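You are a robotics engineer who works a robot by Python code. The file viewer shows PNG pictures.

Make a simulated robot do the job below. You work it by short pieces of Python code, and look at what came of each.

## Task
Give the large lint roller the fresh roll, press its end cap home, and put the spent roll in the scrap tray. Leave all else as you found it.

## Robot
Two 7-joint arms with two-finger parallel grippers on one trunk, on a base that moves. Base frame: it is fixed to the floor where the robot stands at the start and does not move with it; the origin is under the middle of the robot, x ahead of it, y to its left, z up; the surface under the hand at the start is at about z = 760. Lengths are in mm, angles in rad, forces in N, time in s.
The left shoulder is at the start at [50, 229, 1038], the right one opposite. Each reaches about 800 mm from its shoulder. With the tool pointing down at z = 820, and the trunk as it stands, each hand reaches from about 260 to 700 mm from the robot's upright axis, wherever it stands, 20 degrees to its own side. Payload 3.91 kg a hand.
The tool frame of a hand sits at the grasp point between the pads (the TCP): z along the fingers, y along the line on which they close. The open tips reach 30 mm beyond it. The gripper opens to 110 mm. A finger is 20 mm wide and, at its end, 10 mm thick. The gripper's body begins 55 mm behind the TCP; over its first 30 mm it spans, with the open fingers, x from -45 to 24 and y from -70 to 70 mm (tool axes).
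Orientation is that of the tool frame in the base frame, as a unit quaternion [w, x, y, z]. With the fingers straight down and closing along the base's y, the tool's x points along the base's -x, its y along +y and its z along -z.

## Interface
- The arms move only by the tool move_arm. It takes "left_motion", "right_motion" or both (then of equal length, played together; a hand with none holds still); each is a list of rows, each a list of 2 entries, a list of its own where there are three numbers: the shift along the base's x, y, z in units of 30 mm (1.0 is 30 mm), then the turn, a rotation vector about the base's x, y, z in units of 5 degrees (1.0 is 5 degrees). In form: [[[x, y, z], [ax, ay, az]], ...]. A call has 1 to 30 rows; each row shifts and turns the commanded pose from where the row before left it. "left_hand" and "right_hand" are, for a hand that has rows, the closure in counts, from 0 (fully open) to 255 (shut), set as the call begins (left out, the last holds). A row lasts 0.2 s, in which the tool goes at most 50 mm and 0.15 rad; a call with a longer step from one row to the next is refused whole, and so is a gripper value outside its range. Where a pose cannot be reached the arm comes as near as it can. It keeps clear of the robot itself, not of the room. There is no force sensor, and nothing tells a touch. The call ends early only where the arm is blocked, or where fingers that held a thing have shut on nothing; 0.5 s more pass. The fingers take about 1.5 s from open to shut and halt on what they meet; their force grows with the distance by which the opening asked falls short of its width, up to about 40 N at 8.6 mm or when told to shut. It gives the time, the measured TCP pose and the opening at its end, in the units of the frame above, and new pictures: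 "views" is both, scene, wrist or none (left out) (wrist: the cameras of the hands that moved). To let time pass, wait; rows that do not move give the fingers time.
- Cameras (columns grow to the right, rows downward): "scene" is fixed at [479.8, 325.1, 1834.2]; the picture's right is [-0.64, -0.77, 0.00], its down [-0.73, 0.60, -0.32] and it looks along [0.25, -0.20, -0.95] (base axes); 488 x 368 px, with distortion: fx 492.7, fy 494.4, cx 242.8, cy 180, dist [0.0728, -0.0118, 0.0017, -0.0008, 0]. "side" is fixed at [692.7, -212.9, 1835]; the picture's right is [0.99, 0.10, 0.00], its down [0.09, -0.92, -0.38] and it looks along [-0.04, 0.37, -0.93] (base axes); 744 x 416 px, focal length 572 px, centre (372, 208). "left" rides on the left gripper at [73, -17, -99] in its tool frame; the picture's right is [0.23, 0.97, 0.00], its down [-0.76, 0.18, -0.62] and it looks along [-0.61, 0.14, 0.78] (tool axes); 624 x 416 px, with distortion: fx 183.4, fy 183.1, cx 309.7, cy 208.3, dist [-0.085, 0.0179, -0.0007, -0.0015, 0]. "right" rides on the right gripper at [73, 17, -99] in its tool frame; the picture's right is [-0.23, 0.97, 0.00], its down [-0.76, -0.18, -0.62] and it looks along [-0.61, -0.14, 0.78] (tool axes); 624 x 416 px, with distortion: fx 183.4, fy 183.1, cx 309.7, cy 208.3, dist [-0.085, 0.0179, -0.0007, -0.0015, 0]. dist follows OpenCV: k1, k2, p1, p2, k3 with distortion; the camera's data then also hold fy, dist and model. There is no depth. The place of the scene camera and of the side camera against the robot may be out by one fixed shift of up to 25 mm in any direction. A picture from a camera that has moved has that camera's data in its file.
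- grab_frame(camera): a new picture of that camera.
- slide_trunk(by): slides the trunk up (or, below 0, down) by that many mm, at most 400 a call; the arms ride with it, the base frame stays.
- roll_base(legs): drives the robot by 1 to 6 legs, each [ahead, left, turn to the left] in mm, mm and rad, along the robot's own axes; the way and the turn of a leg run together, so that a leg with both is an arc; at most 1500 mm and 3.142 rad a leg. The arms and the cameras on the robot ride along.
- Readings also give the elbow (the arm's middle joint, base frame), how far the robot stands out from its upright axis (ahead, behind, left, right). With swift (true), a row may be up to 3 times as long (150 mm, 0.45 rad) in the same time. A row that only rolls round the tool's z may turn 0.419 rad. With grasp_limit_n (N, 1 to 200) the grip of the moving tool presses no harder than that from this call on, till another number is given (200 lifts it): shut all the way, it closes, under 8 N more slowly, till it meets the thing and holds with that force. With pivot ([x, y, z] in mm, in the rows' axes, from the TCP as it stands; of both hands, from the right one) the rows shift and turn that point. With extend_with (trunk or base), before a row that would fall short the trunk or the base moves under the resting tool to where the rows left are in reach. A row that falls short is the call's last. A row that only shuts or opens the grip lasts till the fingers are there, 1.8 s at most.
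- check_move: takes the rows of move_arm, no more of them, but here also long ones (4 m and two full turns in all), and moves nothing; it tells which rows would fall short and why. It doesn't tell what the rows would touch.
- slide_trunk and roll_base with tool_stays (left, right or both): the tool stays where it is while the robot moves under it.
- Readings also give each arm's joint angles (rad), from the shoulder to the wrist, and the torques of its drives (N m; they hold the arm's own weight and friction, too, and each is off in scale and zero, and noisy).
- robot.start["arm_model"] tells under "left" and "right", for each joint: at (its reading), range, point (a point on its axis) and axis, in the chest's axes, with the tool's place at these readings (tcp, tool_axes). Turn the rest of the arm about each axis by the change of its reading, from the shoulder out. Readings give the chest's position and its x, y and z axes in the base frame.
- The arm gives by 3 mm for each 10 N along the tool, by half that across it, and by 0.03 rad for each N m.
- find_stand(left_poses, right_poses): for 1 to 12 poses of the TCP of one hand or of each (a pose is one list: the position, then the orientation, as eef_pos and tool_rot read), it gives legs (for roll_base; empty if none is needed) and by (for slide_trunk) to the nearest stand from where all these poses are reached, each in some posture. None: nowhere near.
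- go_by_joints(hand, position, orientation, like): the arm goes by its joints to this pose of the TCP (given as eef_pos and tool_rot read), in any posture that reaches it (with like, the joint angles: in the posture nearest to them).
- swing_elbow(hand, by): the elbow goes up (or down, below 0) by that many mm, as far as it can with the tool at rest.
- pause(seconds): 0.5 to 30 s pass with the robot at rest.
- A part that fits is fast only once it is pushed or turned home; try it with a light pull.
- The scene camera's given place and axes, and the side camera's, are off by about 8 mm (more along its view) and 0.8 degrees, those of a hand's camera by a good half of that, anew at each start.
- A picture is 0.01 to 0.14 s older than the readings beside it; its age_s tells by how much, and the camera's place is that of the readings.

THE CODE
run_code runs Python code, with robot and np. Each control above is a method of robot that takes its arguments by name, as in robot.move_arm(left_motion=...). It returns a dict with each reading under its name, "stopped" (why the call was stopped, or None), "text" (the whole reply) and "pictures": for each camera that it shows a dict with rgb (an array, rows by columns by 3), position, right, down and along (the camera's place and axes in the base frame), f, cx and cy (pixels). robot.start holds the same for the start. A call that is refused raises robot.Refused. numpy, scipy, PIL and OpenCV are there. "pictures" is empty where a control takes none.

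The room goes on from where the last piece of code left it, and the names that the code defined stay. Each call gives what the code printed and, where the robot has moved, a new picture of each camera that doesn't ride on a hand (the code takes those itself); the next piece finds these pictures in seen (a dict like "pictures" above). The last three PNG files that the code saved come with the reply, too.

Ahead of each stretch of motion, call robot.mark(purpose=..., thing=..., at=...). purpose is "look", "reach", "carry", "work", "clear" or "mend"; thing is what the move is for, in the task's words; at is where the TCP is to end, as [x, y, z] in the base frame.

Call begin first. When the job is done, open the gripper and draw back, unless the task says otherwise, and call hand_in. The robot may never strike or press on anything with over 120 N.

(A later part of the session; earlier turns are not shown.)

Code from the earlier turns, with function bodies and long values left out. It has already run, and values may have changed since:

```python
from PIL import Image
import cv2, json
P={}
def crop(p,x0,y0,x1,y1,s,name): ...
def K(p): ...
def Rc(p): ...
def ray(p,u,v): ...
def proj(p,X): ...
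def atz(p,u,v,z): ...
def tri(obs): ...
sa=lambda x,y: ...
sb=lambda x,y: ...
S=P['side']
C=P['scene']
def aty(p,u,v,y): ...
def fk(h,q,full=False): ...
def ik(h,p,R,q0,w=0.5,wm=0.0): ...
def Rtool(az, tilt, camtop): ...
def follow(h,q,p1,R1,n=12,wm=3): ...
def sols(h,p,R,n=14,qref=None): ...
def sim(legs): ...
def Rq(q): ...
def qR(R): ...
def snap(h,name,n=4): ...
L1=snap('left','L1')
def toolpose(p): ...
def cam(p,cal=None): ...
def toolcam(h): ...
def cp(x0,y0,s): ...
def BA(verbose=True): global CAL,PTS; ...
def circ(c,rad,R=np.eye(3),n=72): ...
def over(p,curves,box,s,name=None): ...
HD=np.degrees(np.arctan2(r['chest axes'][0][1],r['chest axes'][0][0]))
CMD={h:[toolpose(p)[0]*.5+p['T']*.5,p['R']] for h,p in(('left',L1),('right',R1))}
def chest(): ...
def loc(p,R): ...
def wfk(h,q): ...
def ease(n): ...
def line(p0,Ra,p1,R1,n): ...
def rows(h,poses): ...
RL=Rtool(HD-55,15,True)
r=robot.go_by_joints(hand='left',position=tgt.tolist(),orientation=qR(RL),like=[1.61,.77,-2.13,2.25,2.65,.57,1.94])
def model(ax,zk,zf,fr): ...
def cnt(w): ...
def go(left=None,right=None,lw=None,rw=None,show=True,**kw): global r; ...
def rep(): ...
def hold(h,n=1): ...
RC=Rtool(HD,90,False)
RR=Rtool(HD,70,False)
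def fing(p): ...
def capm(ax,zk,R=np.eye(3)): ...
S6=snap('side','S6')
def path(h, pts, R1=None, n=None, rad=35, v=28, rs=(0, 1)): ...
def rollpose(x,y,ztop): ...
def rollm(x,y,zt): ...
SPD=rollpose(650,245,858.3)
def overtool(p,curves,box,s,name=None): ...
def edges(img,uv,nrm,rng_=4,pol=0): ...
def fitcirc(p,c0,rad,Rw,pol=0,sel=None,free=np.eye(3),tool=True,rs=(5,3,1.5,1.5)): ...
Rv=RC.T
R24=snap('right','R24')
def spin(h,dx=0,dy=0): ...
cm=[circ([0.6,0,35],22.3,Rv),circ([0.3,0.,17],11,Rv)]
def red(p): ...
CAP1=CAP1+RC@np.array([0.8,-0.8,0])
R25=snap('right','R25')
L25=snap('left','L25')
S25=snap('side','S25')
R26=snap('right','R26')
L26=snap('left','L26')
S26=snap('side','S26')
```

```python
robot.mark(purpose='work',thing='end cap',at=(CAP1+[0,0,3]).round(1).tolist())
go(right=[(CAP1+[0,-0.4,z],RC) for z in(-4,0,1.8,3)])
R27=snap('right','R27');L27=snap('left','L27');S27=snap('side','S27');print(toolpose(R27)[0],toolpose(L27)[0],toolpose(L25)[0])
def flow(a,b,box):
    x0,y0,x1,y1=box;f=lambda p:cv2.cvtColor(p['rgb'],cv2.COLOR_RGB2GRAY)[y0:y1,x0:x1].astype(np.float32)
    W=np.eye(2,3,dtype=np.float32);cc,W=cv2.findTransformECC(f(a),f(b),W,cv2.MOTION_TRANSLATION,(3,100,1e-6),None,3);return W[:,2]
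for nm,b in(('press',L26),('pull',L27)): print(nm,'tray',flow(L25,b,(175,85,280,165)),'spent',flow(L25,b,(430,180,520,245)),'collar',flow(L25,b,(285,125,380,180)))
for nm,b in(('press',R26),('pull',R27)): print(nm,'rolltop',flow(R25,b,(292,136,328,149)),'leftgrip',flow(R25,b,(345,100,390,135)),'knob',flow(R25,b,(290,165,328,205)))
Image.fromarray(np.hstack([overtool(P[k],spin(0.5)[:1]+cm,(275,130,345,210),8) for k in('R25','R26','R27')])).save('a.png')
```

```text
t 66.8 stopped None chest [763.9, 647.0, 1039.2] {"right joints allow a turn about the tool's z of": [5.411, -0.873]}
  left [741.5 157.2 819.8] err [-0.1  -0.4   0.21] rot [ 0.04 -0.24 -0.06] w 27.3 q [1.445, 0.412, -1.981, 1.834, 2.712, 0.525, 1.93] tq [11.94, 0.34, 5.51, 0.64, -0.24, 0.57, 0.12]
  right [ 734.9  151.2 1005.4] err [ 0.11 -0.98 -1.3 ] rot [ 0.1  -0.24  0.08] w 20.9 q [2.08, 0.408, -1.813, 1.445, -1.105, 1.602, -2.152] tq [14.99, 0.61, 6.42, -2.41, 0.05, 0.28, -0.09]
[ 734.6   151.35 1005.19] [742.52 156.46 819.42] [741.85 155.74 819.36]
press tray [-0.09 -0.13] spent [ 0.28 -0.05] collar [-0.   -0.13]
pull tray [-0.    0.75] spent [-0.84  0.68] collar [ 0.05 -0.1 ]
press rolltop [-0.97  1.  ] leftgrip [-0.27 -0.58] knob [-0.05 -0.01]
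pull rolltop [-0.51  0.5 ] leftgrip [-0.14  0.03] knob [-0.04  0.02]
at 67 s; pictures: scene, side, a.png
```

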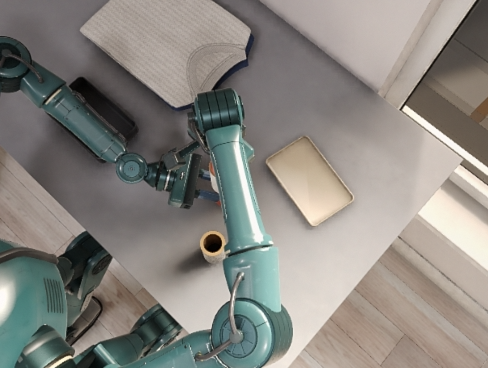

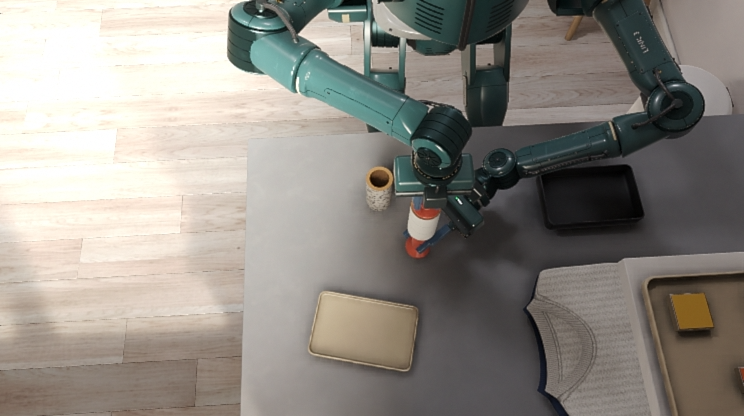

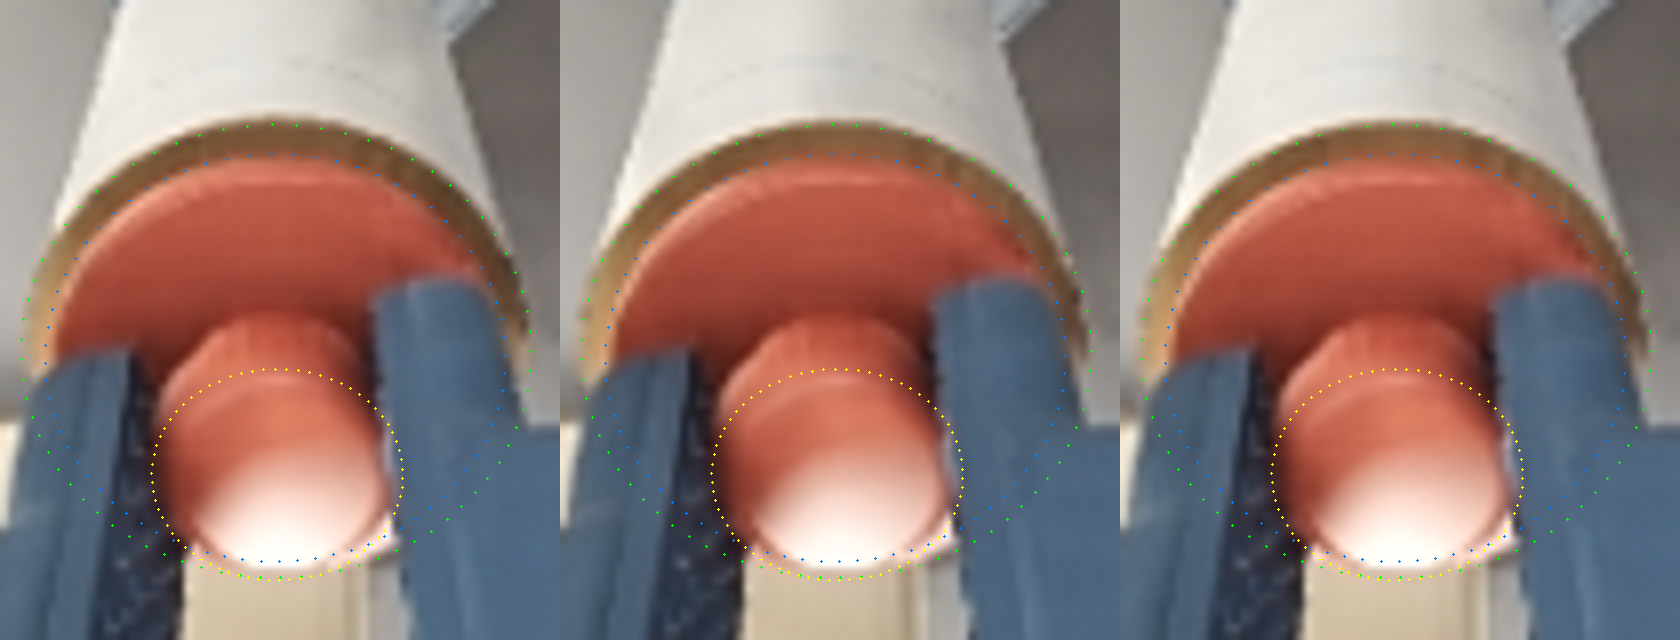

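```python
C27=snap('scene','C27')
for p in(S27,C27): print(fitcirc(p,[650,244,859],18.5,np.eye(3),pol=1,free=np.eye(3)[:2],tool=False,rs=(2.5,1.5,1)))
SP=np.array([650.3,244.5])
az=HD-55;RS=Rtool(az,28,True);dh=np.array([np.cos(np.radians(az)),np.sin(np.radians(az)),0])
GS=np.array([*SP,828])-5*RS[:,2]
TR=np.array([1070,279.5])
over(S27,[circ([*TR,763],25),circ([*TR,862],25)],(520,150,660,245),7,'a.png');over(L1,[circ([*TR,763],25)],(260,85,365,170),8,'b.png')
p0=CMD['left'][0]
for a2 in(-55,-40,-70):
    RT=Rtool(HD+a2,28,True);GT=np.array([*TR,830])-5*RT[:,2]
    tst=[(p0-70*dh,RL),(GS-70*dh,RS),(GS,RS),(GS+[0,0,60],RS),([800,300,900],RS),(GT+[0,0,60],RT),(GT,RT),(GT-20*RT[:,2]+[0,0,130],RT)]
    print(a2,robot.check_move(left_motion=rows('left',tst))['text'])
    q=np.array(r['left_joint angles'])
    for p,R in tst:
        q,e,_=follow('left',q,*loc(p,R),n=4,wm=1);pts=fk('left',q,True)[2];print('   ',q,round(e,1),pts[3].round(0),pts[5].round(0))
```

```text
(array([650.58, 242.96, 859.  ]), np.float64(0.1910602254185395))
(array([651.73, 245.6 , 859.  ]), np.float64(0.027870830221979198))
-55 left hand would fall short: row 2, 3, 4, 5, 6, 7, 8 (row 2: joint 3, 5 at its end (1 is at the shoulder); short by 35.0 mm and 0.07 rad; another posture of the arm reaches the last pose; with extend_with the robot looks for a place from which the rows are in reach)
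    [ 1.44  0.62 -2.03  2.05  2.61  0.56  1.93] 0.0 [309. 394. -44.] [ 337.  123. -170.]
    [ 2.19 -0.25 -2.55  2.23  2.84  0.99  2.81] 16.7 [301. 140. 159.] [ 260.   47. -124.]
    [ 2.21 -0.38 -2.54  1.98  2.84  0.81  2.96] 18.8 [287. 103. 157.] [ 304.   -9. -122.]
    [ 2.38 -0.3  -2.45  2.04  2.84  0.69  2.98] 21.0 [263. 126. 202.] [306.  -7. -64.]
    [ 2.35  0.24 -2.55  2.49  2.84  0.8   2.54] 2.3 [278. 291. 202.] [254. 130. -51.]
    [ 2.35  1.7  -2.5   2.21  2.1  -0.57  2.32] 18.2 [ 40. 538. -32.] [305. 397. -58.]
    [ 2.12  1.6  -2.54  2.14  2.41 -0.36  1.91] 0.1 [ 62. 539. -12.] [ 305.  397. -118.]
    [ 2.18  1.74 -2.04  2.22  2.15 -0.79  2.48] 0.1 [ 26. 537. -28.] [295. 412.  22.]
-40 left hand would fall short: row 2, 3, 4, 5, 6, 7, 8 (row 2: joint 3, 5 at its end (1 is at the shoulder); short by 35.0 mm and 0.07 rad; another posture of the arm reaches the last pose; with extend_with the robot looks for a place from which the rows are in reach)
    [ 1.44  0.62 -2.03  2.05  2.61  0.56  1.93] 0.0 [309. 394. -44.] [ 337.  123. -170.]
    [ 2.19 -0.25 -2.55  2.23  2.84  0.99  2.81] 16.7 [301. 140. 159.] [ 260.   47. -124.]
    [ 2.21 -0.38 -2.54  1.98  2.84  0.81  2.96] 18.8 [287. 103. 157.] [ 304.   -9. -122.]
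    [ 2.38 -0.3  -2.45  2.04  2.84  0.69  2.98] 21.0 [263. 126. 202.] [306.  -7. -64.]
    [ 2.35  0.24 -2.55  2.49  2.84  0.8   2.54] 2.3 [278. 291. 202.] [254. 130. -51.]
    [ 0.09  1.87 -0.5   2.37  2.84  0.02  1.81] 35.3 [ 60. 528.  84.] [271. 368. -58.]
    [-0.17  1.71 -0.39  2.3   2.66  0.08  1.81] 0.1 [ 74. 537.  32.] [ 272.  367. -118.]
    [ 0.41  2.07 -0.57  2.4   2.75 -0.17  2.14] 0.1 [ 10. 507. 133.] [258. 379.  22.]
-70 left hand would fall short: row 2, 3, 4, 5, 6, 7, 8 (row 2: joint 3, 5 at its end (1 is at the shoulder); short by 35.0 mm and 0.07 rad; another posture of the arm reaches the last pose; with extend_with the robot looks for a place from which the rows are in reach)
    [ 1.44  0.62 -2.03  2.05  2.61  0.56  1.93] 0.0 [309. 394. -44.] [ 337.  123. -170.]
    [ 2.19 -0.25 -2.55  2.23  2.84  0.99  2.81] 16.7 [301. 140. 159.] [ 260.   47. -124.]
    [ 2.21 -0.38 -2.54  1.98  2.84  0.81  2.96] 18.8 [287. 103. 157.] [ 304.   -9. -122.]
    [ 2.38 -0.3  -2.45  2.04  2.84  0.69  2.98] 21.0 [263. 126. 202.] [306.  -7. -64.]
    [ 2.35  0.24 -2.55  2.49  2.84  0.8   2.54] 2.3 [278. 291. 202.] [254. 130. -51.]
    [ 2.09  1.55 -2.29  2.03  2.54 -0.75  1.84] 3.4 [ 75. 539.  -1.] [345. 418. -58.]
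    [ 1.85  1.48 -2.26  1.97  2.69 -0.65  1.56] 0.0 [ 94. 536.  -1.] [ 345.  418. -118.]
    [ 2.05  1.61 -1.96  2.03  2.47 -0.96  2.08] 0.1 [ 58. 539.  -4.] [339. 435.  22.]
at 67 s; pictures: scene, side, a.png, b.png
```

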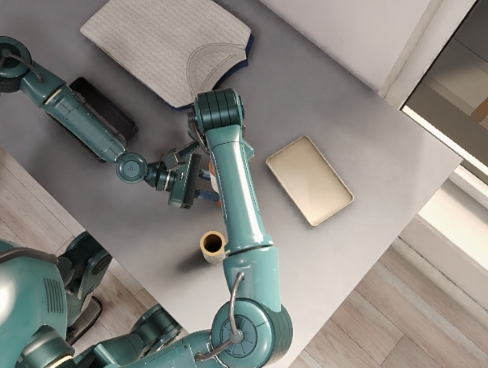

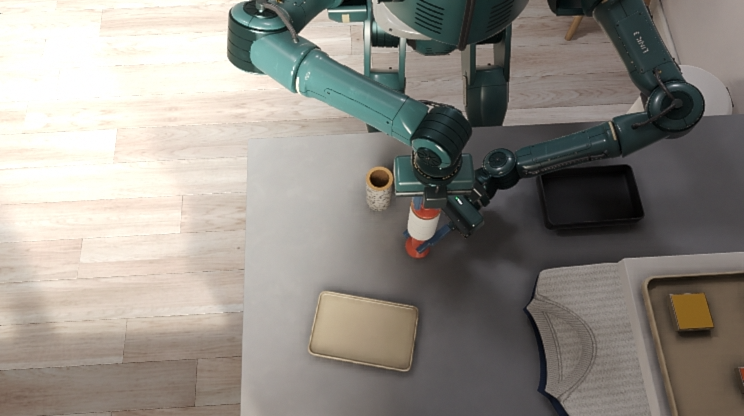

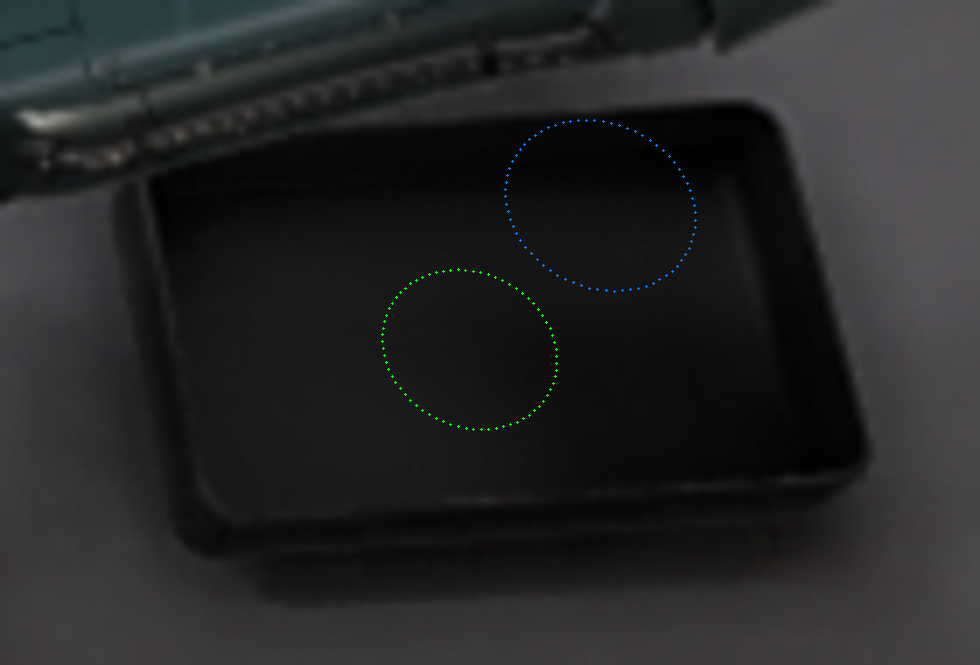

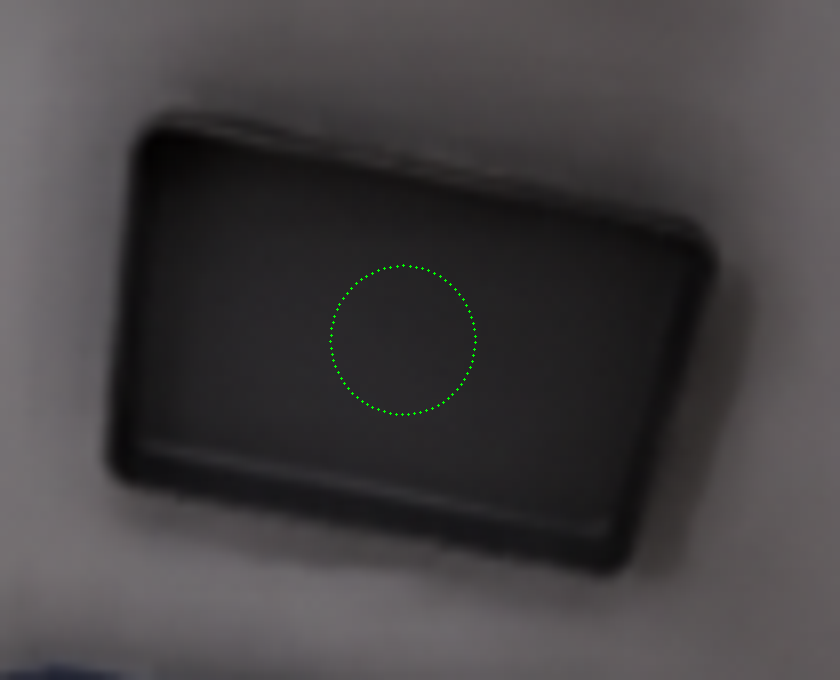

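```python
SP=np.array([651,244.4])
for a1,t in[(-55,12),(-75,15),(-85,20)]:
    RS=Rtool(HD+a1,t,True);d1=RS[:,2]*[1,1,0];d1/=np.linalg.norm(d1);GS=np.array([*SP,835])-5*RS[:,2];RT=Rtool(HD-70,t,True);GT=np.array([*TR,837])-5*RT[:,2]
    tst=[(p0-70*dh,RL),(GS-70*d1,RS),(GS,RS),(GS+[0,0,50],RS),([800,290,890],RS),(GT+[0,0,50],RT),(GT,RT),(GT-20*RT[:,2]+[0,0,130],RT)]
    print(a1,t,robot.check_move(left_motion=rows('left',tst))['text'])
    q=np.array(r['left_joint angles'])
    for p,R in tst:
        q,e,_=follow('left',q,*loc(p,R),n=4,wm=1);pts=fk('left',q,True)[2];print('   ',q,round(e,1),pts[3].round(0),pts[5].round(0))
TR2=np.array([1045,276])
for a2 in(35,55):
    RT=Rtool(HD+a2,70,False);GT=np.array([*TR2,839])-5*RT[:,2]
    tst=[([735,152,1040],RC),(SPD+[0,0,120],RR),(SPD,RR),(SPD+[0,0,60],RR),([800,290,910],Rtool(HD+a2*.5,70,False)),(GT+[0,0,60],RT),(GT,RT),(GT+[0,0,120],RT)]
    lt=[(p0-70*dh,RL),([1000,330,1000],RL)]+[([1230,400,1000],Rtool(HD-30,15,True))]*6
    print('right',a2,robot.check_move(right_motion=rows('right',tst),left_motion=rows('left',lt))['text'])
    q=np.array(r['right_joint angles'])
    for p,R in tst:
        q,e,_=follow('right',q,*loc(p,R),n=4,wm=1);pts=fk('right',q,True)[2];print('   ',q,round(e,1),pts[3].round(0),pts[5].round(0))
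```

```text
-55 12 left hand would fall short: row 4, 6, 7, 8 (row 4: joint 5 at its end (1 is at the shoulder); short by 26.0 mm and 0.0 rad; another posture of the arm reaches the last pose; with extend_with the robot looks for a place from which the rows are in reach)
    [ 1.44  0.62 -2.03  2.05  2.61  0.56  1.93] 0.0 [309. 394. -44.] [ 337.  123. -170.]
    [ 1.35  0.35 -2.02  2.23  2.72  1.01  1.76] 0.0 [338. 318. -75.] [ 235.   50. -164.]
    [ 1.35  0.19 -1.95  1.99  2.81  0.91  1.77] 0.0 [349. 270. -73.] [ 275.   -7. -164.]
    [ 1.91 -0.04 -2.27  2.06  2.84  1.03  2.38] 8.3 [346. 203.  90.] [ 281.   -2. -121.]
    [ 1.97  0.44 -2.48  2.45  2.56  1.02  2.31] 0.0 [319. 350.  97.] [ 252.  142. -110.]
    [ 2.04  1.53 -2.55  2.3   1.26  0.16  2.98] 93.4 [ 80. 538.  -4.] [ 280.  348. -123.]
    [ 1.8   1.41 -2.55  2.15  1.12  0.45  2.98] 84.3 [112. 533.  -2.] [ 280.  364. -185.]
    [-0.55  2.55 -0.52  2.24  1.36  1.38  2.98] 89.5 [197. 411. 204.] [269. 419. -88.]
-75 15 every row is in reach
    [ 1.44  0.62 -2.03  2.05  2.61  0.56  1.93] 0.0 [309. 394. -44.] [ 337.  123. -170.]
    [ 1.47  0.5  -2.02  2.09  2.54  0.36  1.94] 0.0 [328. 363. -37.] [ 318.   86. -154.]
    [ 1.49  0.27 -2.01  1.9   2.61  0.4   1.99] 0.0 [352. 293. -32.] [ 336.   18. -154.]
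    [ 1.68  0.26 -2.02  1.97  2.72  0.41  2.06] 0.0 [354. 290.  23.] [ 336.   18. -104.]
    [ 1.65  0.83 -2.06  2.3   2.46  0.21  2.06] 0.0 [273. 445.   8.] [ 311.  167. -100.]
    [ 0.14  1.51 -0.44  1.97  2.84 -0.76  1.49] 2.5 [ 71. 538. -23.] [ 342.  433. -101.]
    [ 0.05  1.4  -0.43  1.91  2.77 -0.77  1.42] 0.0 [ 71. 533. -60.] [ 339.  433. -152.]
    [-0.39  1.37  0.47  2.01  2.57 -0.95  1.95] 0.3 [ 46. 535. -56.] [333. 452. -17.]
-85 20 every row is in reach
    [ 1.44  0.62 -2.03  2.05  2.61  0.56  1.93] 0.0 [309. 394. -44.] [ 337.  123. -170.]
    [ 1.5   0.52 -1.96  1.98  2.51  0.03  1.98] 0.0 [327. 366. -27.] [ 363.   89. -137.]
    [ 1.54  0.27 -1.98  1.82  2.53  0.11  2.08] 0.0 [353. 294. -18.] [ 369.   19. -137.]
    [ 1.71  0.27 -2.    1.88  2.57  0.11  2.19] 0.0 [352. 294.  32.] [369.  19. -87.]
    [ 1.63  0.83 -1.95  2.21  2.41 -0.1   2.1 ] 0.0 [272. 446.   6.] [343. 168. -84.]
    [ 1.43  1.56 -1.72  2.    2.78 -0.73  1.57] 0.1 [ 73. 539.  -6.] [341. 429. -85.]
    [ 0.99  1.5  -1.42  1.94  2.84 -0.7   1.39] 0.6 [ 86. 537. -20.] [ 341.  428. -135.]
    [ 1.18  1.64 -1.2   2.02  2.72 -0.88  1.84] 0.0 [ 49. 540.   8.] [335. 446.   1.]
right 35 left hand would fall short: row 2, 3, 4, 5, 6, 7, 8 (row 2: joint 3, 4, 5 at its end (1 is at the shoulder); short by 89.0 mm and 0.0 rad; another posture of the arm reaches the last pose; with extend_with the robot looks for a place from which the rows are in reach)
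right hand would fall short: row 6, 7, 8 (row 6: the arm would meet the other arm; short by 25.0 mm and 0.035 rad; the last pose is in reach with the trunk moved by -50.0 mm; with extend_with the robot looks for a place from which the rows are in reach)
    [ 2.13  0.38 -1.8   1.38 -1.07  1.67 -2.18] 0.0 [ 303. -326.  152.] [487. -92. 191.]
    [ 2.2   0.85 -1.87  2.28 -1.48  1.39 -1.76] 0.0 [ 229. -450.  124.] [ 317. -164.   99.]
    [ 1.93  0.83 -2.04  2.34 -1.9   1.24 -1.58] 0.0 [ 262. -445.   70.] [ 317. -164.  -21.]
    [ 2.04  0.86 -1.92  2.33 -1.69  1.33 -1.67] 0.0 [ 246. -451.   92.] [ 317. -164.   39.]
    [ 1.99  0.36 -1.77  2.17 -1.62  1.28 -1.63] 0.0 [ 322. -321.  118.] [297. -30.  49.]
    [ 1.84 -0.35 -1.7   1.24 -1.56  1.25 -2.13] 0.1 [ 326. -105.   73.] [349. 193.  43.]
    [ 1.72 -0.36 -1.78  1.25 -1.66  1.18 -2.09] 0.0 [ 331. -102.   38.] [349. 193. -17.]
    [ 1.9  -0.34 -1.57  1.19 -1.52  1.37 -2.19] 0.0 [ 320. -106.   93.] [349. 193. 103.]
right 55 left hand would fall short: row 2, 3, 4, 5, 6, 7, 8 (row 2: joint 3, 4, 5 at its end (1 is at the shoulder); short by 89.0 mm and 0.0 rad; another posture of the arm reaches the last pose; with extend_with the robot looks for a place from which the rows are in reach)
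right hand would fall short: row 7 (row 7: the arm would meet the other arm; short by 18.0 mm and 0.0 rad; the last pose is in reach with the trunk moved by -50.0 mm; with extend_with the robot looks for a place from which the rows are in reach)
    [ 2.13  0.38 -1.8   1.38 -1.07  1.67 -2.18] 0.0 [ 303. -326.  152.] [487. -92. 191.]
    [ 2.2   0.85 -1.87  2.28 -1.48  1.39 -1.76] 0.0 [ 229. -450.  124.] [ 317. -164.   99.]
    [ 1.93  0.83 -2.04  2.34 -1.9   1.24 -1.58] 0.0 [ 262. -445.   70.] [ 317. -164.  -21.]
    [ 2.04  0.86 -1.92  2.33 -1.69  1.33 -1.67] 0.0 [ 246. -451.   92.] [ 317. -164.   39.]
    [ 1.98  0.41 -1.77  2.18 -1.62  1.23 -1.82] 0.0 [ 320. -333.  113.] [301. -40.  49.]
    [ 1.8  -0.29 -1.67  1.26 -1.51  1.19 -2.52] 0.1 [ 335. -122.   64.] [366. 177.  43.]
    [ 1.69 -0.3  -1.75  1.27 -1.61  1.12 -2.49] 0.0 [ 339. -119.   31.] [366. 177. -17.]
    [ 1.87 -0.29 -1.55  1.21 -1.46  1.31 -2.57] 0.0 [ 328. -121.   86.] [366. 177. 103.]
at 67 s; pictures: scene, side
```

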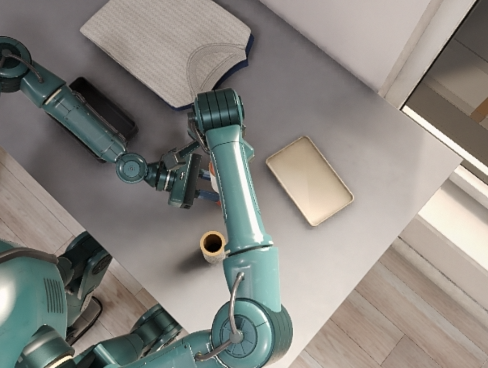

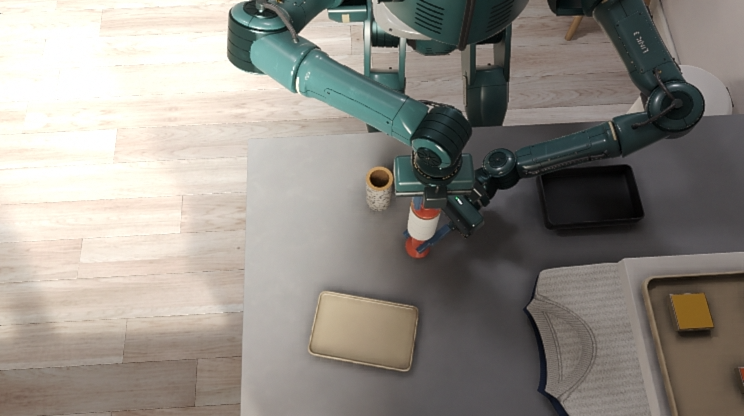

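```python
def hull(w):
    g=lambda a,b,c:np.array(np.meshgrid(a,b,c)).reshape(3,-1).T
    return np.vstack([g([-10,10],[w/2,w/2+10,-w/2,-w/2-10],np.linspace(-55,30,10)),g([-10,10],[w/2+17,-w/2-17],np.linspace(-55,10,8)),g([-24,24],np.linspace(-72,72,15),np.linspace(-130,-55,6)),g([-45],[-15,15],[-55,-85]),g([55,95],[-37,3],[-120,-80])])
def clear(poses,w,cyls):
    out=[]
    for (x,y,rad,z0,z1) in cyls:
        m=1e9
        for p,R in poses:
            X=p+hull(w)@R.T;dr=np.maximum(np.hypot(X[:,0]-x,X[:,1]-y)-rad,0);dz=np.maximum(np.maximum(X[:,2]-z1,z0-X[:,2]),0);m=min(m,np.hypot(dr,dz).min())
        out.append(round(float(m),1))
    return out
CY=[(735,150.6,15,760,865),(735,150.6,25,862,985),(735,150.6,25,760,775),(*SP,25,760,859)]
RS=Rtool(HD-76,17,True);d1=RS[:,2]*[1,1,0];d1/=np.linalg.norm(d1);GS=np.array([*SP,834])-7*RS[:,2]
pl=path('left',[p0-78*dh+[0,0,4],GS-78*d1,GS],RS,rad=[35,35],v=19,rs=(.2,.7))
print(np.array([p for p,_ in pl]));print(clear(pl,76,CY))
print(robot.check_move(left_motion=rows('left',pl))['text'])
TR=np.array([1062,278.]);RT=Rtool(HD-80,17,True);GT=np.array([*TR,836])-7*RT[:,2]
sv=CMD['left'];CMD['left']=[GS,RS]
pc=path('left',[GS+[0,0,45],[790,300,890],GT+[0,0,56],GT],RT,rad=[25,60,22],v=30,rs=(.3,.85));CMD['left']=sv
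print(np.array([p for p,_ in pc]));print(clear(pc,50,CY[:3]))
print(robot.check_move(left_motion=rows('left',pl[1::2]+[(GS,RS)]+pc+[(GT-15*RT[:,2]+[0,0,70],RT),(GT-40*RT[:,2]+[0,0,140],RT)]))['text'])
```

```text
[[748.04 163.48 820.04]
 [757.81 172.39 820.71]
 [770.29 183.77 821.58]
 [783.19 198.58 822.88]
 [784.59 219.42 825.61]
 [770.49 237.14 828.75]
 [753.48 253.03 831.79]
 [733.9  264.6  834.39]
 [712.39 266.49 835.79]
 [693.45 261.01 836.05]
 [677.69 254.85 836.05]
 [665.37 250.02 836.05]
 [657.23 246.84 836.05]]
[22.3, 21.7, 30.6, 13.0]
every row is in reach
[[ 657.23  246.84  849.7 ]
 [ 659.38  247.7   869.05]
 [ 677.55  254.97  882.3 ]
 [ 704.65  265.82  884.24]
 [ 735.09  278.01  886.3 ]
 [ 768.96  288.9   888.28]
 [ 806.02  295.23  889.83]
 [ 844.83  296.    890.79]
 [ 883.99  293.25  891.37]
 [ 922.75  290.46  891.93]
 [ 960.31  287.76  892.48]
 [ 995.87  285.21  892.99]
 [1028.64  282.85  893.47]
 [1057.6   280.77  891.91]
 [1068.39  280.    871.35]
 [1068.39  280.    851.7 ]
 [1068.39  280.    838.05]]
[36.1, 21.7, 72.7]
every row is in reach
at 67 s; pictures: scene, side
```

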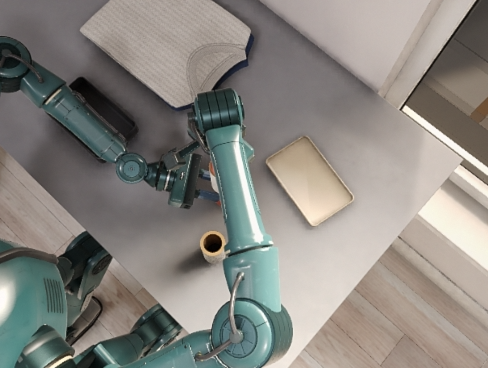

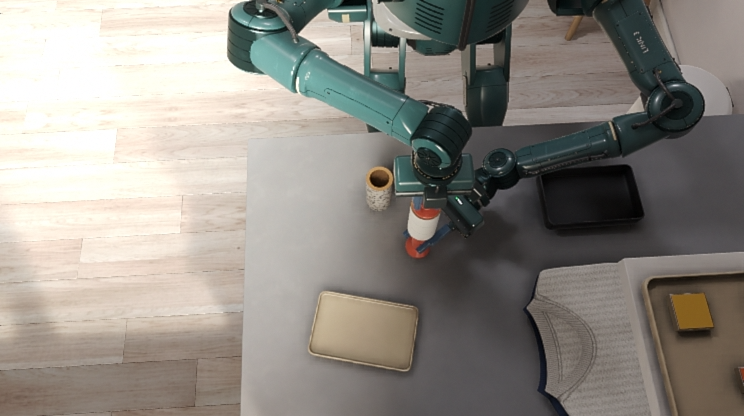

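```python
RH=np.array([610,215,1110.])
robot.mark(purpose='clear',thing='end cap',at=RH.tolist())
go(right=[(CAP1+[0,-0.4,z],RC) for z in(0.5,0.3)],rw=60)
R28=snap('right','R28')
assert r['right_gripper_width']>30
pr=path('right',[CAP1+[0,0,60],RH],rad=40,n=8)
robot.mark(purpose='clear',thing='end cap and large lint roller (handle)',at=RH.tolist())
go(right=pr,left=hold('left',8),lw=76,rw=110)
R29=snap('right','R29');L29=snap('left','L29');S29=snap('side','S29');C29=snap('scene','C29')
Image.fromarray(np.hstack([overtool(P[k],spin(0.5)[:1]+cm,(270,125,350,210),8) for k in('R5','R28')])).save('a.png')
Image.fromarray(np.hstack([over(p,capm([735,150.7],985.5),(400,185,450,265),9) for p in(S,S29)]+[over(p,capm([735,150.7],985.5),(200,140,250,220),9) for p in(C,C29)])).save('b.png')
over(L29,rollm(*SP,859),(200,0,624,300),3,'c.png');
```

```text
t 67.6 stopped None chest [764.0, 647.1, 1039.2] {"right joints allow a turn about the tool's z of": [5.411, -0.873]}
  left [742.  156.6 820.2] err [ 0.4  -1.    0.61] rot [ 0.18  0.09 -0.12] w 27.3 q [1.436, 0.415, -1.977, 1.833, 2.704, 0.522, 1.936] tq [12.76, -0.53, 6.35, 1.29, -0.45, 0.47, -0.05]
  right [ 733.7  152.2 1004.8] err [-1.09  0.02  0.8 ] rot [ 0.11 -0.4   0.08] w 59.9 q [2.079, 0.408, -1.813, 1.449, -1.107, 1.6, -2.152] tq [13.51, -0.71, 5.22, -2.46, 0.01, 0.03, 0.0]
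t 69.6 stopped None chest [764.0, 647.0, 1038.7] {"left joints allow a turn about the tool's z of": [5.76, -1.396], "right joints allow a turn about the tool's z of": [5.585, -0.873]}
  left [742.  156.7 820.4] err [ 0.4  -0.9   0.81] rot [ 0.04  0.21 -0.05] w 76.2 q [1.438, 0.417, -1.977, 1.834, 2.705, 0.522, 1.936] tq [12.74, -0.43, 6.56, 1.37, -0.53, 0.51, -0.03]
  right [ 609.9  213.5 1110.4] err [-0.1 -1.5  0.4] rot [ 0.17 -0.15  0.08] w 110.0 q [2.33, 0.747, -1.751, 1.634, -0.986, 1.873, -2.215] tq [11.03, -2.7, 5.47, -2.7, 0.05, 0.13, 0.02]
at 70 s; pictures: scene, side, a.png, b.png, c.png
```

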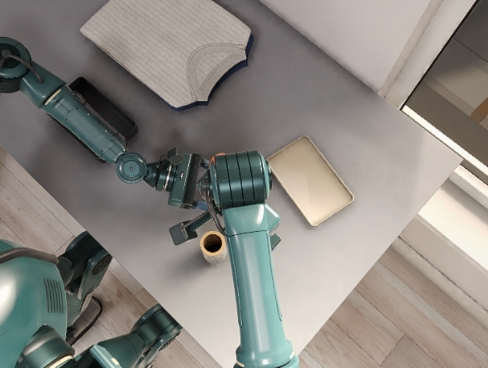

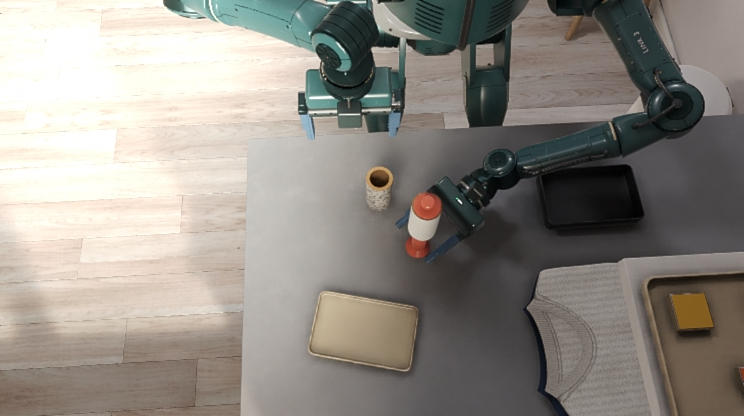

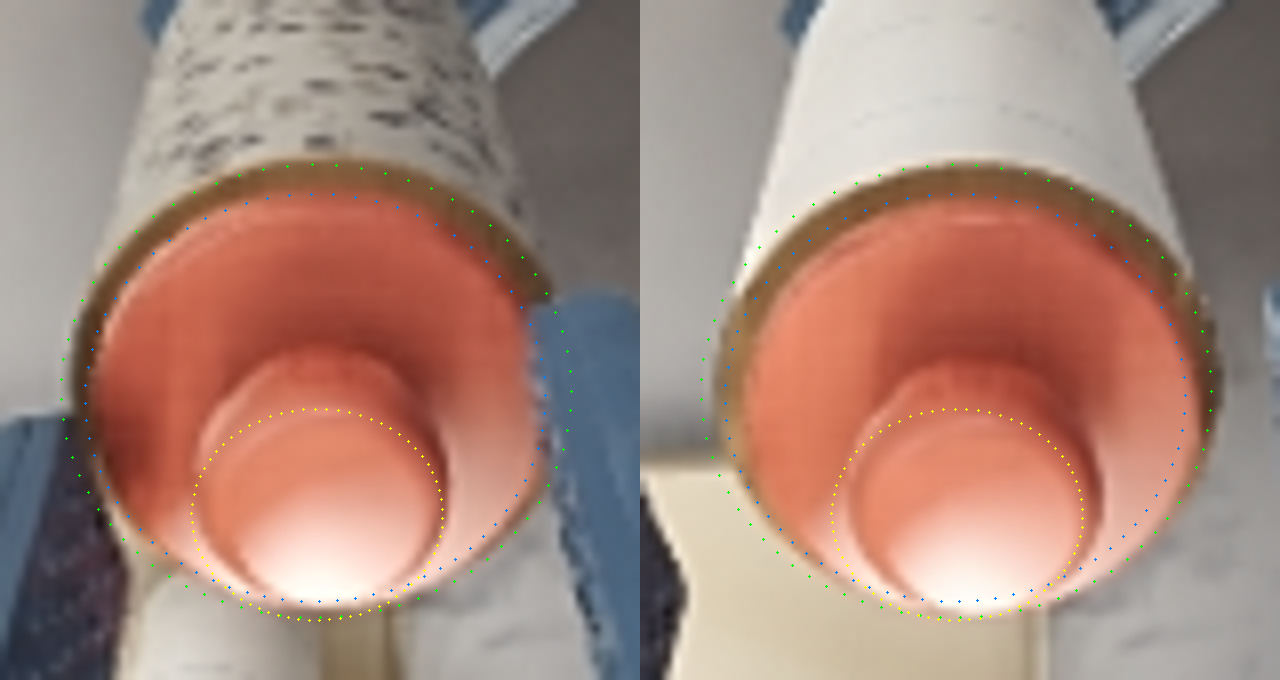

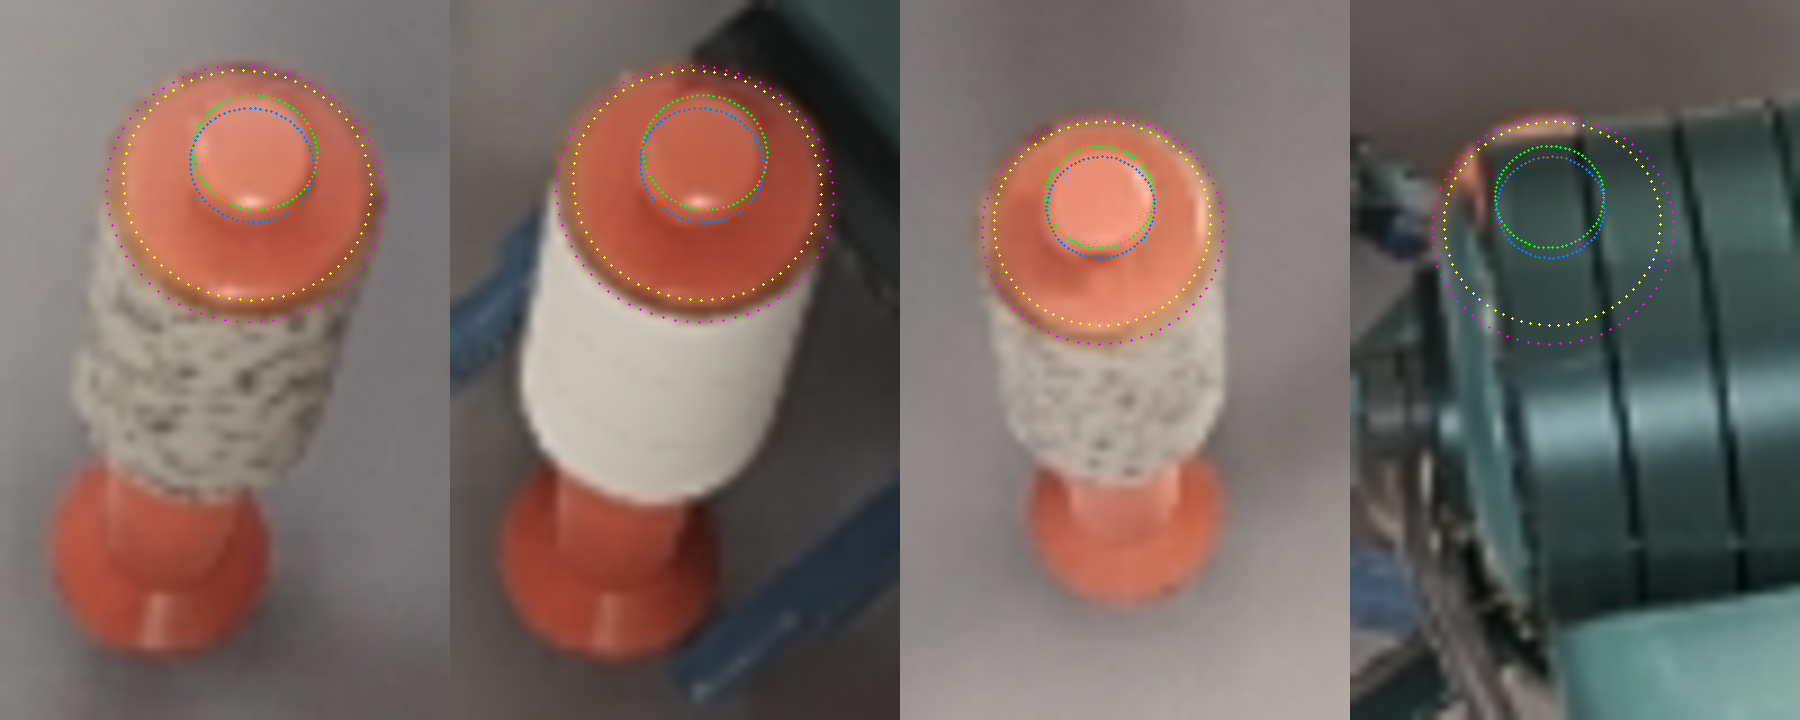

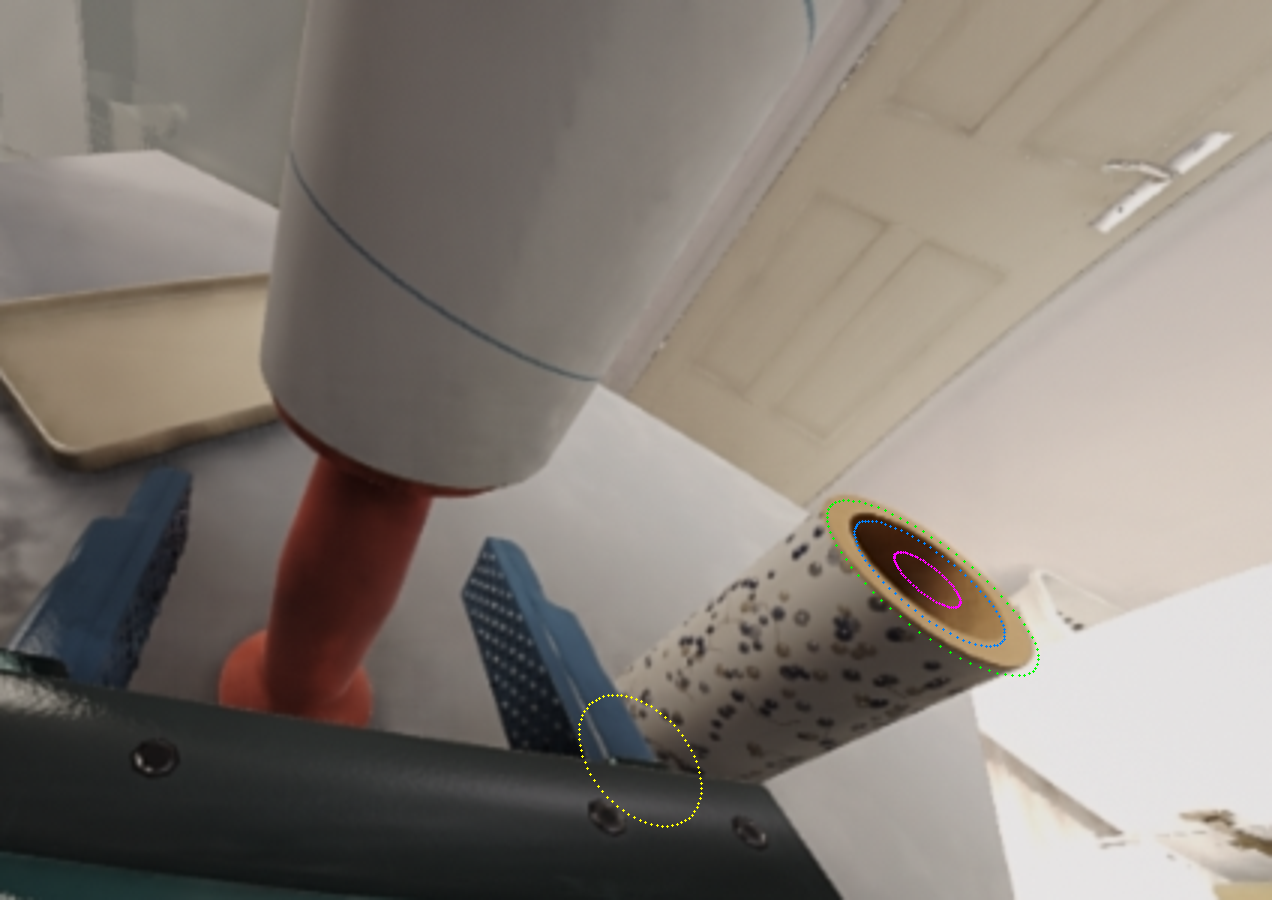

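```python
ck=robot.check_move(left_motion=rows('left',pl))['text'];print(ck);assert 'every row' in ck
robot.mark(purpose='reach',thing='spent roll',at=GS.round(1).tolist())
go(left=pl)
L30=snap('left','L30')
c0=RS.T@(np.array([*SP,859.5])-GS);c,e=fitcirc(L30,c0,18.5,RS.T,pol=1,rs=(6,4,2,1.5));print(c0,c,e)
over(L30,rollm(*SP,859.5)[:3]+fing(L30),(130,40,450,270),4,'a.png');
```

```text
every row is in reach
t 72.6 stopped None chest [763.7, 646.7, 1038.4] {"left joints allow a turn about the tool's z of": [5.934, -1.222]}
  left [657.5 246.7 835.7] err [ 0.27 -0.14 -0.35] rot [0.11 0.29 0.17] w 76.2 q [1.539, 0.258, -2.035, 1.906, 2.637, 0.375, 2.016] tq [11.49, 0.13, 6.66, 1.22, -0.41, 0.52, -0.03]
  right [ 610.   213.4 1110.2] err [ 0.  -1.6  0.2] rot [ 0.09 -0.08  0.08] w 110.0 q [2.328, 0.747, -1.752, 1.637, -0.988, 1.871, -2.215] tq [10.59, -2.65, 5.27, -2.79, 0.0, 0.04, -0.03]
[24.39 -0.   -0.46] [24.64  1.9   1.6 ] 0.11150135963027401
at 73 s; pictures: scene, side, a.png
```

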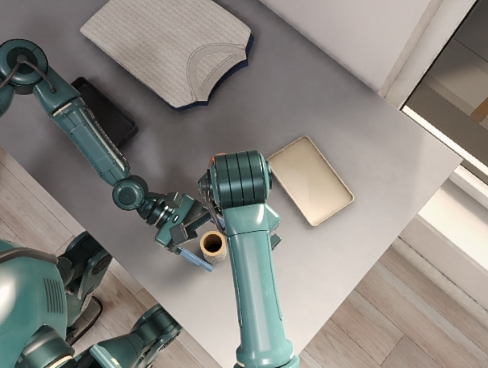

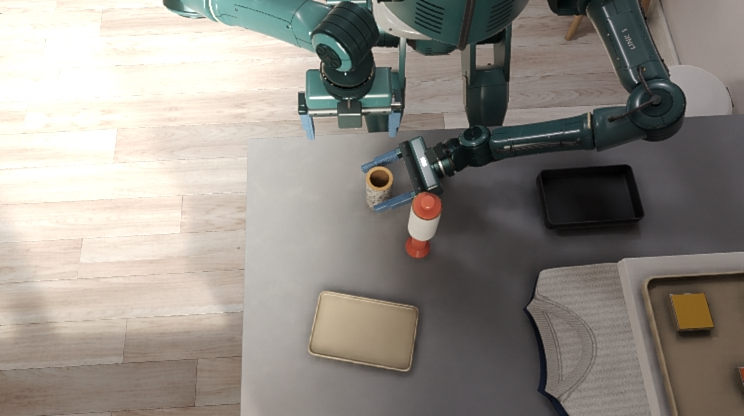

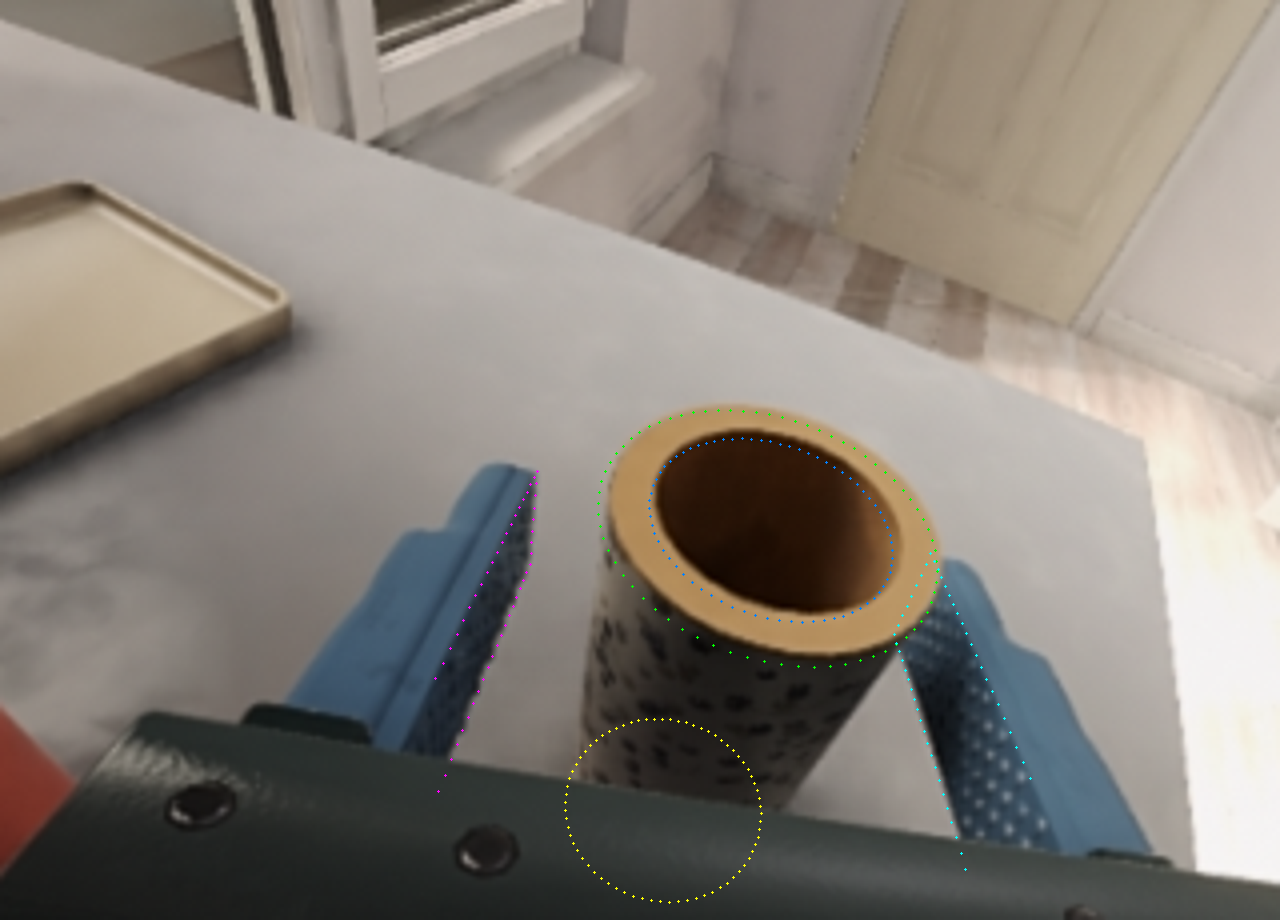

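```python
g=GS+1.7*RS[:,1]
go(left=[(g,RS)]*5,lw=0,grasp_limit_n=15)
assert 46<r['left_gripper_width']<51
GT=np.array([*TR,836.3])-8.5*RT[:,2]
pc=path('left',[g+[0,0,45],[790,302,890],GT+[0,0,56],GT+[0,0,4]],RT,rad=[25,60,22],v=29,rs=(.3,.85))+[(GT,RT)]
ck=robot.check_move(left_motion=rows('left',pc))['text'];print(ck);assert 'every row' in ck
L31=snap('left','L31')
robot.mark(purpose='carry',thing='spent roll',at=GT.round(1).tolist())
go(left=pc)
L32=snap('left','L32');S32=snap('side','S32');R32=snap('right','R32')
Image.fromarray(np.hstack([over(p,[],(200,60,440,270),3) for p in(L31,L32)])).save('a.png')
over(S32,[circ([*TR,763],25),circ([*TR,862],25)],(520,140,680,245),6,'b.png');crop(L32,0,0,624,416,2,'c.png')
```

```text
t 74.1 stopped None chest [763.8, 646.7, 1038.4] {"left joints allow a turn about the tool's z of": [5.934, -1.222]}
  left [657.4 248.4 835.9] err [ 0.79 -0.02 -0.15] rot [0.11 0.29 0.17] w 54.9 q [1.541, 0.257, -2.037, 1.911, 2.641, 0.382, 2.012] tq [11.89, -0.07, 6.4, 1.08, -0.4, 0.52, -0.04]
  right [ 610.   213.5 1110.3] err [ 0.  -1.5  0.3] rot [ 0.09 -0.08  0.08] w 110.0 q [2.328, 0.747, -1.752, 1.637, -0.988, 1.871, -2.215] tq [10.6, -3.16, 5.45, -2.07, 0.02, 0.1, -0.01]
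Traceback (most recent call last):
  File "code44", line 4, in <module>
    assert 46<r['left_gripper_width']<51
           ^^^^^^^^^^^^^^^^^^^^^^^^^^^^^
AssertionError
at 74 s; pictures: scene, side
```

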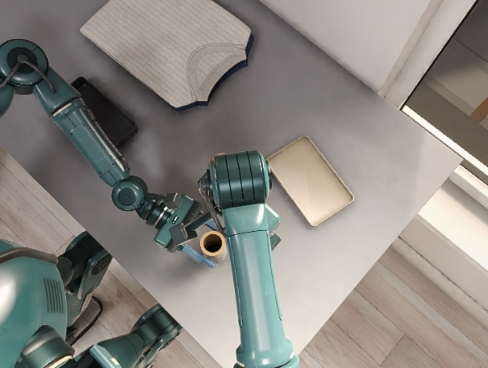

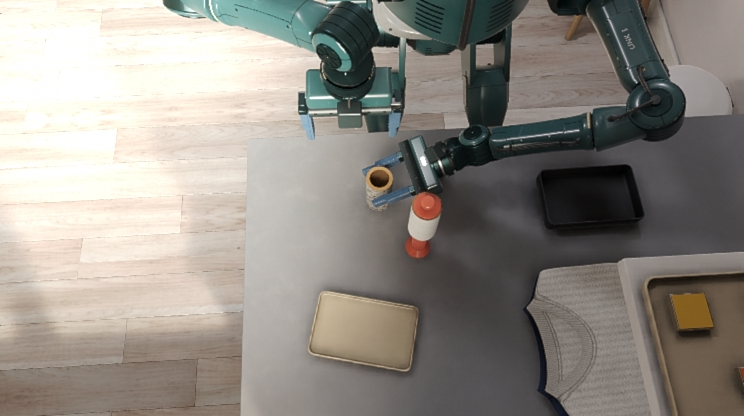

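```python
go(left=hold('left'),lw=0)
assert 46<r['left_gripper_width']<51
GT=np.array([*TR,836.3])-8.5*RT[:,2]
pc=path('left',[g+[0,0,45],[790,302,890],GT+[0,0,56],GT+[0,0,4]],RT,rad=[25,60,22],v=29,rs=(.3,.85))+[(GT,RT)]
ck=robot.check_move(left_motion=rows('left',pc))['text'];print(ck);assert 'every row' in ck
L31=snap('left','L31')
robot.mark(purpose='carry',thing='spent roll',at=GT.round(1).tolist())
go(left=pc)
L32=snap('left','L32');S32=snap('side','S32');R32=snap('right','R32')
Image.fromarray(np.hstack([over(p,[],(200,60,440,270),3) for p in(L31,L32)])).save('a.png')
over(S32,[circ([*TR,763],25),circ([*TR,862],25)],(520,140,680,245),6,'b.png');crop(L32,0,0,624,416,2,'c.png')
```

```text
t 75.4 stopped None chest [763.8, 646.7, 1038.4] {"left joints allow a turn about the tool's z of": [5.934, -1.222]}
  left [657.4 248.3 836. ] err [ 0.79 -0.12 -0.05] rot [-0.07  0.26  0.3 ] w 48.4 q [1.541, 0.257, -2.037, 1.911, 2.641, 0.384, 2.012] tq [11.85, -0.14, 6.47, 0.91, -0.43, 0.56, -0.04]
  right [ 610.   213.5 1110.3] err [ 0.  -1.5  0.3] rot [ 0.09 -0.08  0.08] w 110.0 q [2.328, 0.747, -1.752, 1.637, -0.988, 1.871, -2.215] tq [10.68, -3.21, 5.06, -2.59, -0.01, 0.08, 0.0]
every row is in reach
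t 79.6 stopped None chest [763.7, 646.8, 1038.2] {"left joints allow a turn about the tool's z of": [4.363, -1.571]}
  left [1068.3  279.9  840.3] err [-1.46 -0.53  1.51] rot [-0.09  0.12  0.13] w 48.4 q [0.995, 1.415, -1.4, 1.815, 2.855, -0.915, 1.332] tq [6.22, 5.29, 5.21, 1.39, 0.26, -0.06, 0.02]
  right [ 610.   213.6 1110.4] err [ 0.  -1.4  0.4] rot [ 0.09 -0.08  0.08] w 110.0 q [2.328, 0.747, -1.752, 1.635, -0.988, 1.873, -2.215] tq [10.1, -3.12, 5.2, -2.42, 0.0, 0.01, 0.05]
at 80 s; pictures: scene, side, a.png, b.png, c.png
```

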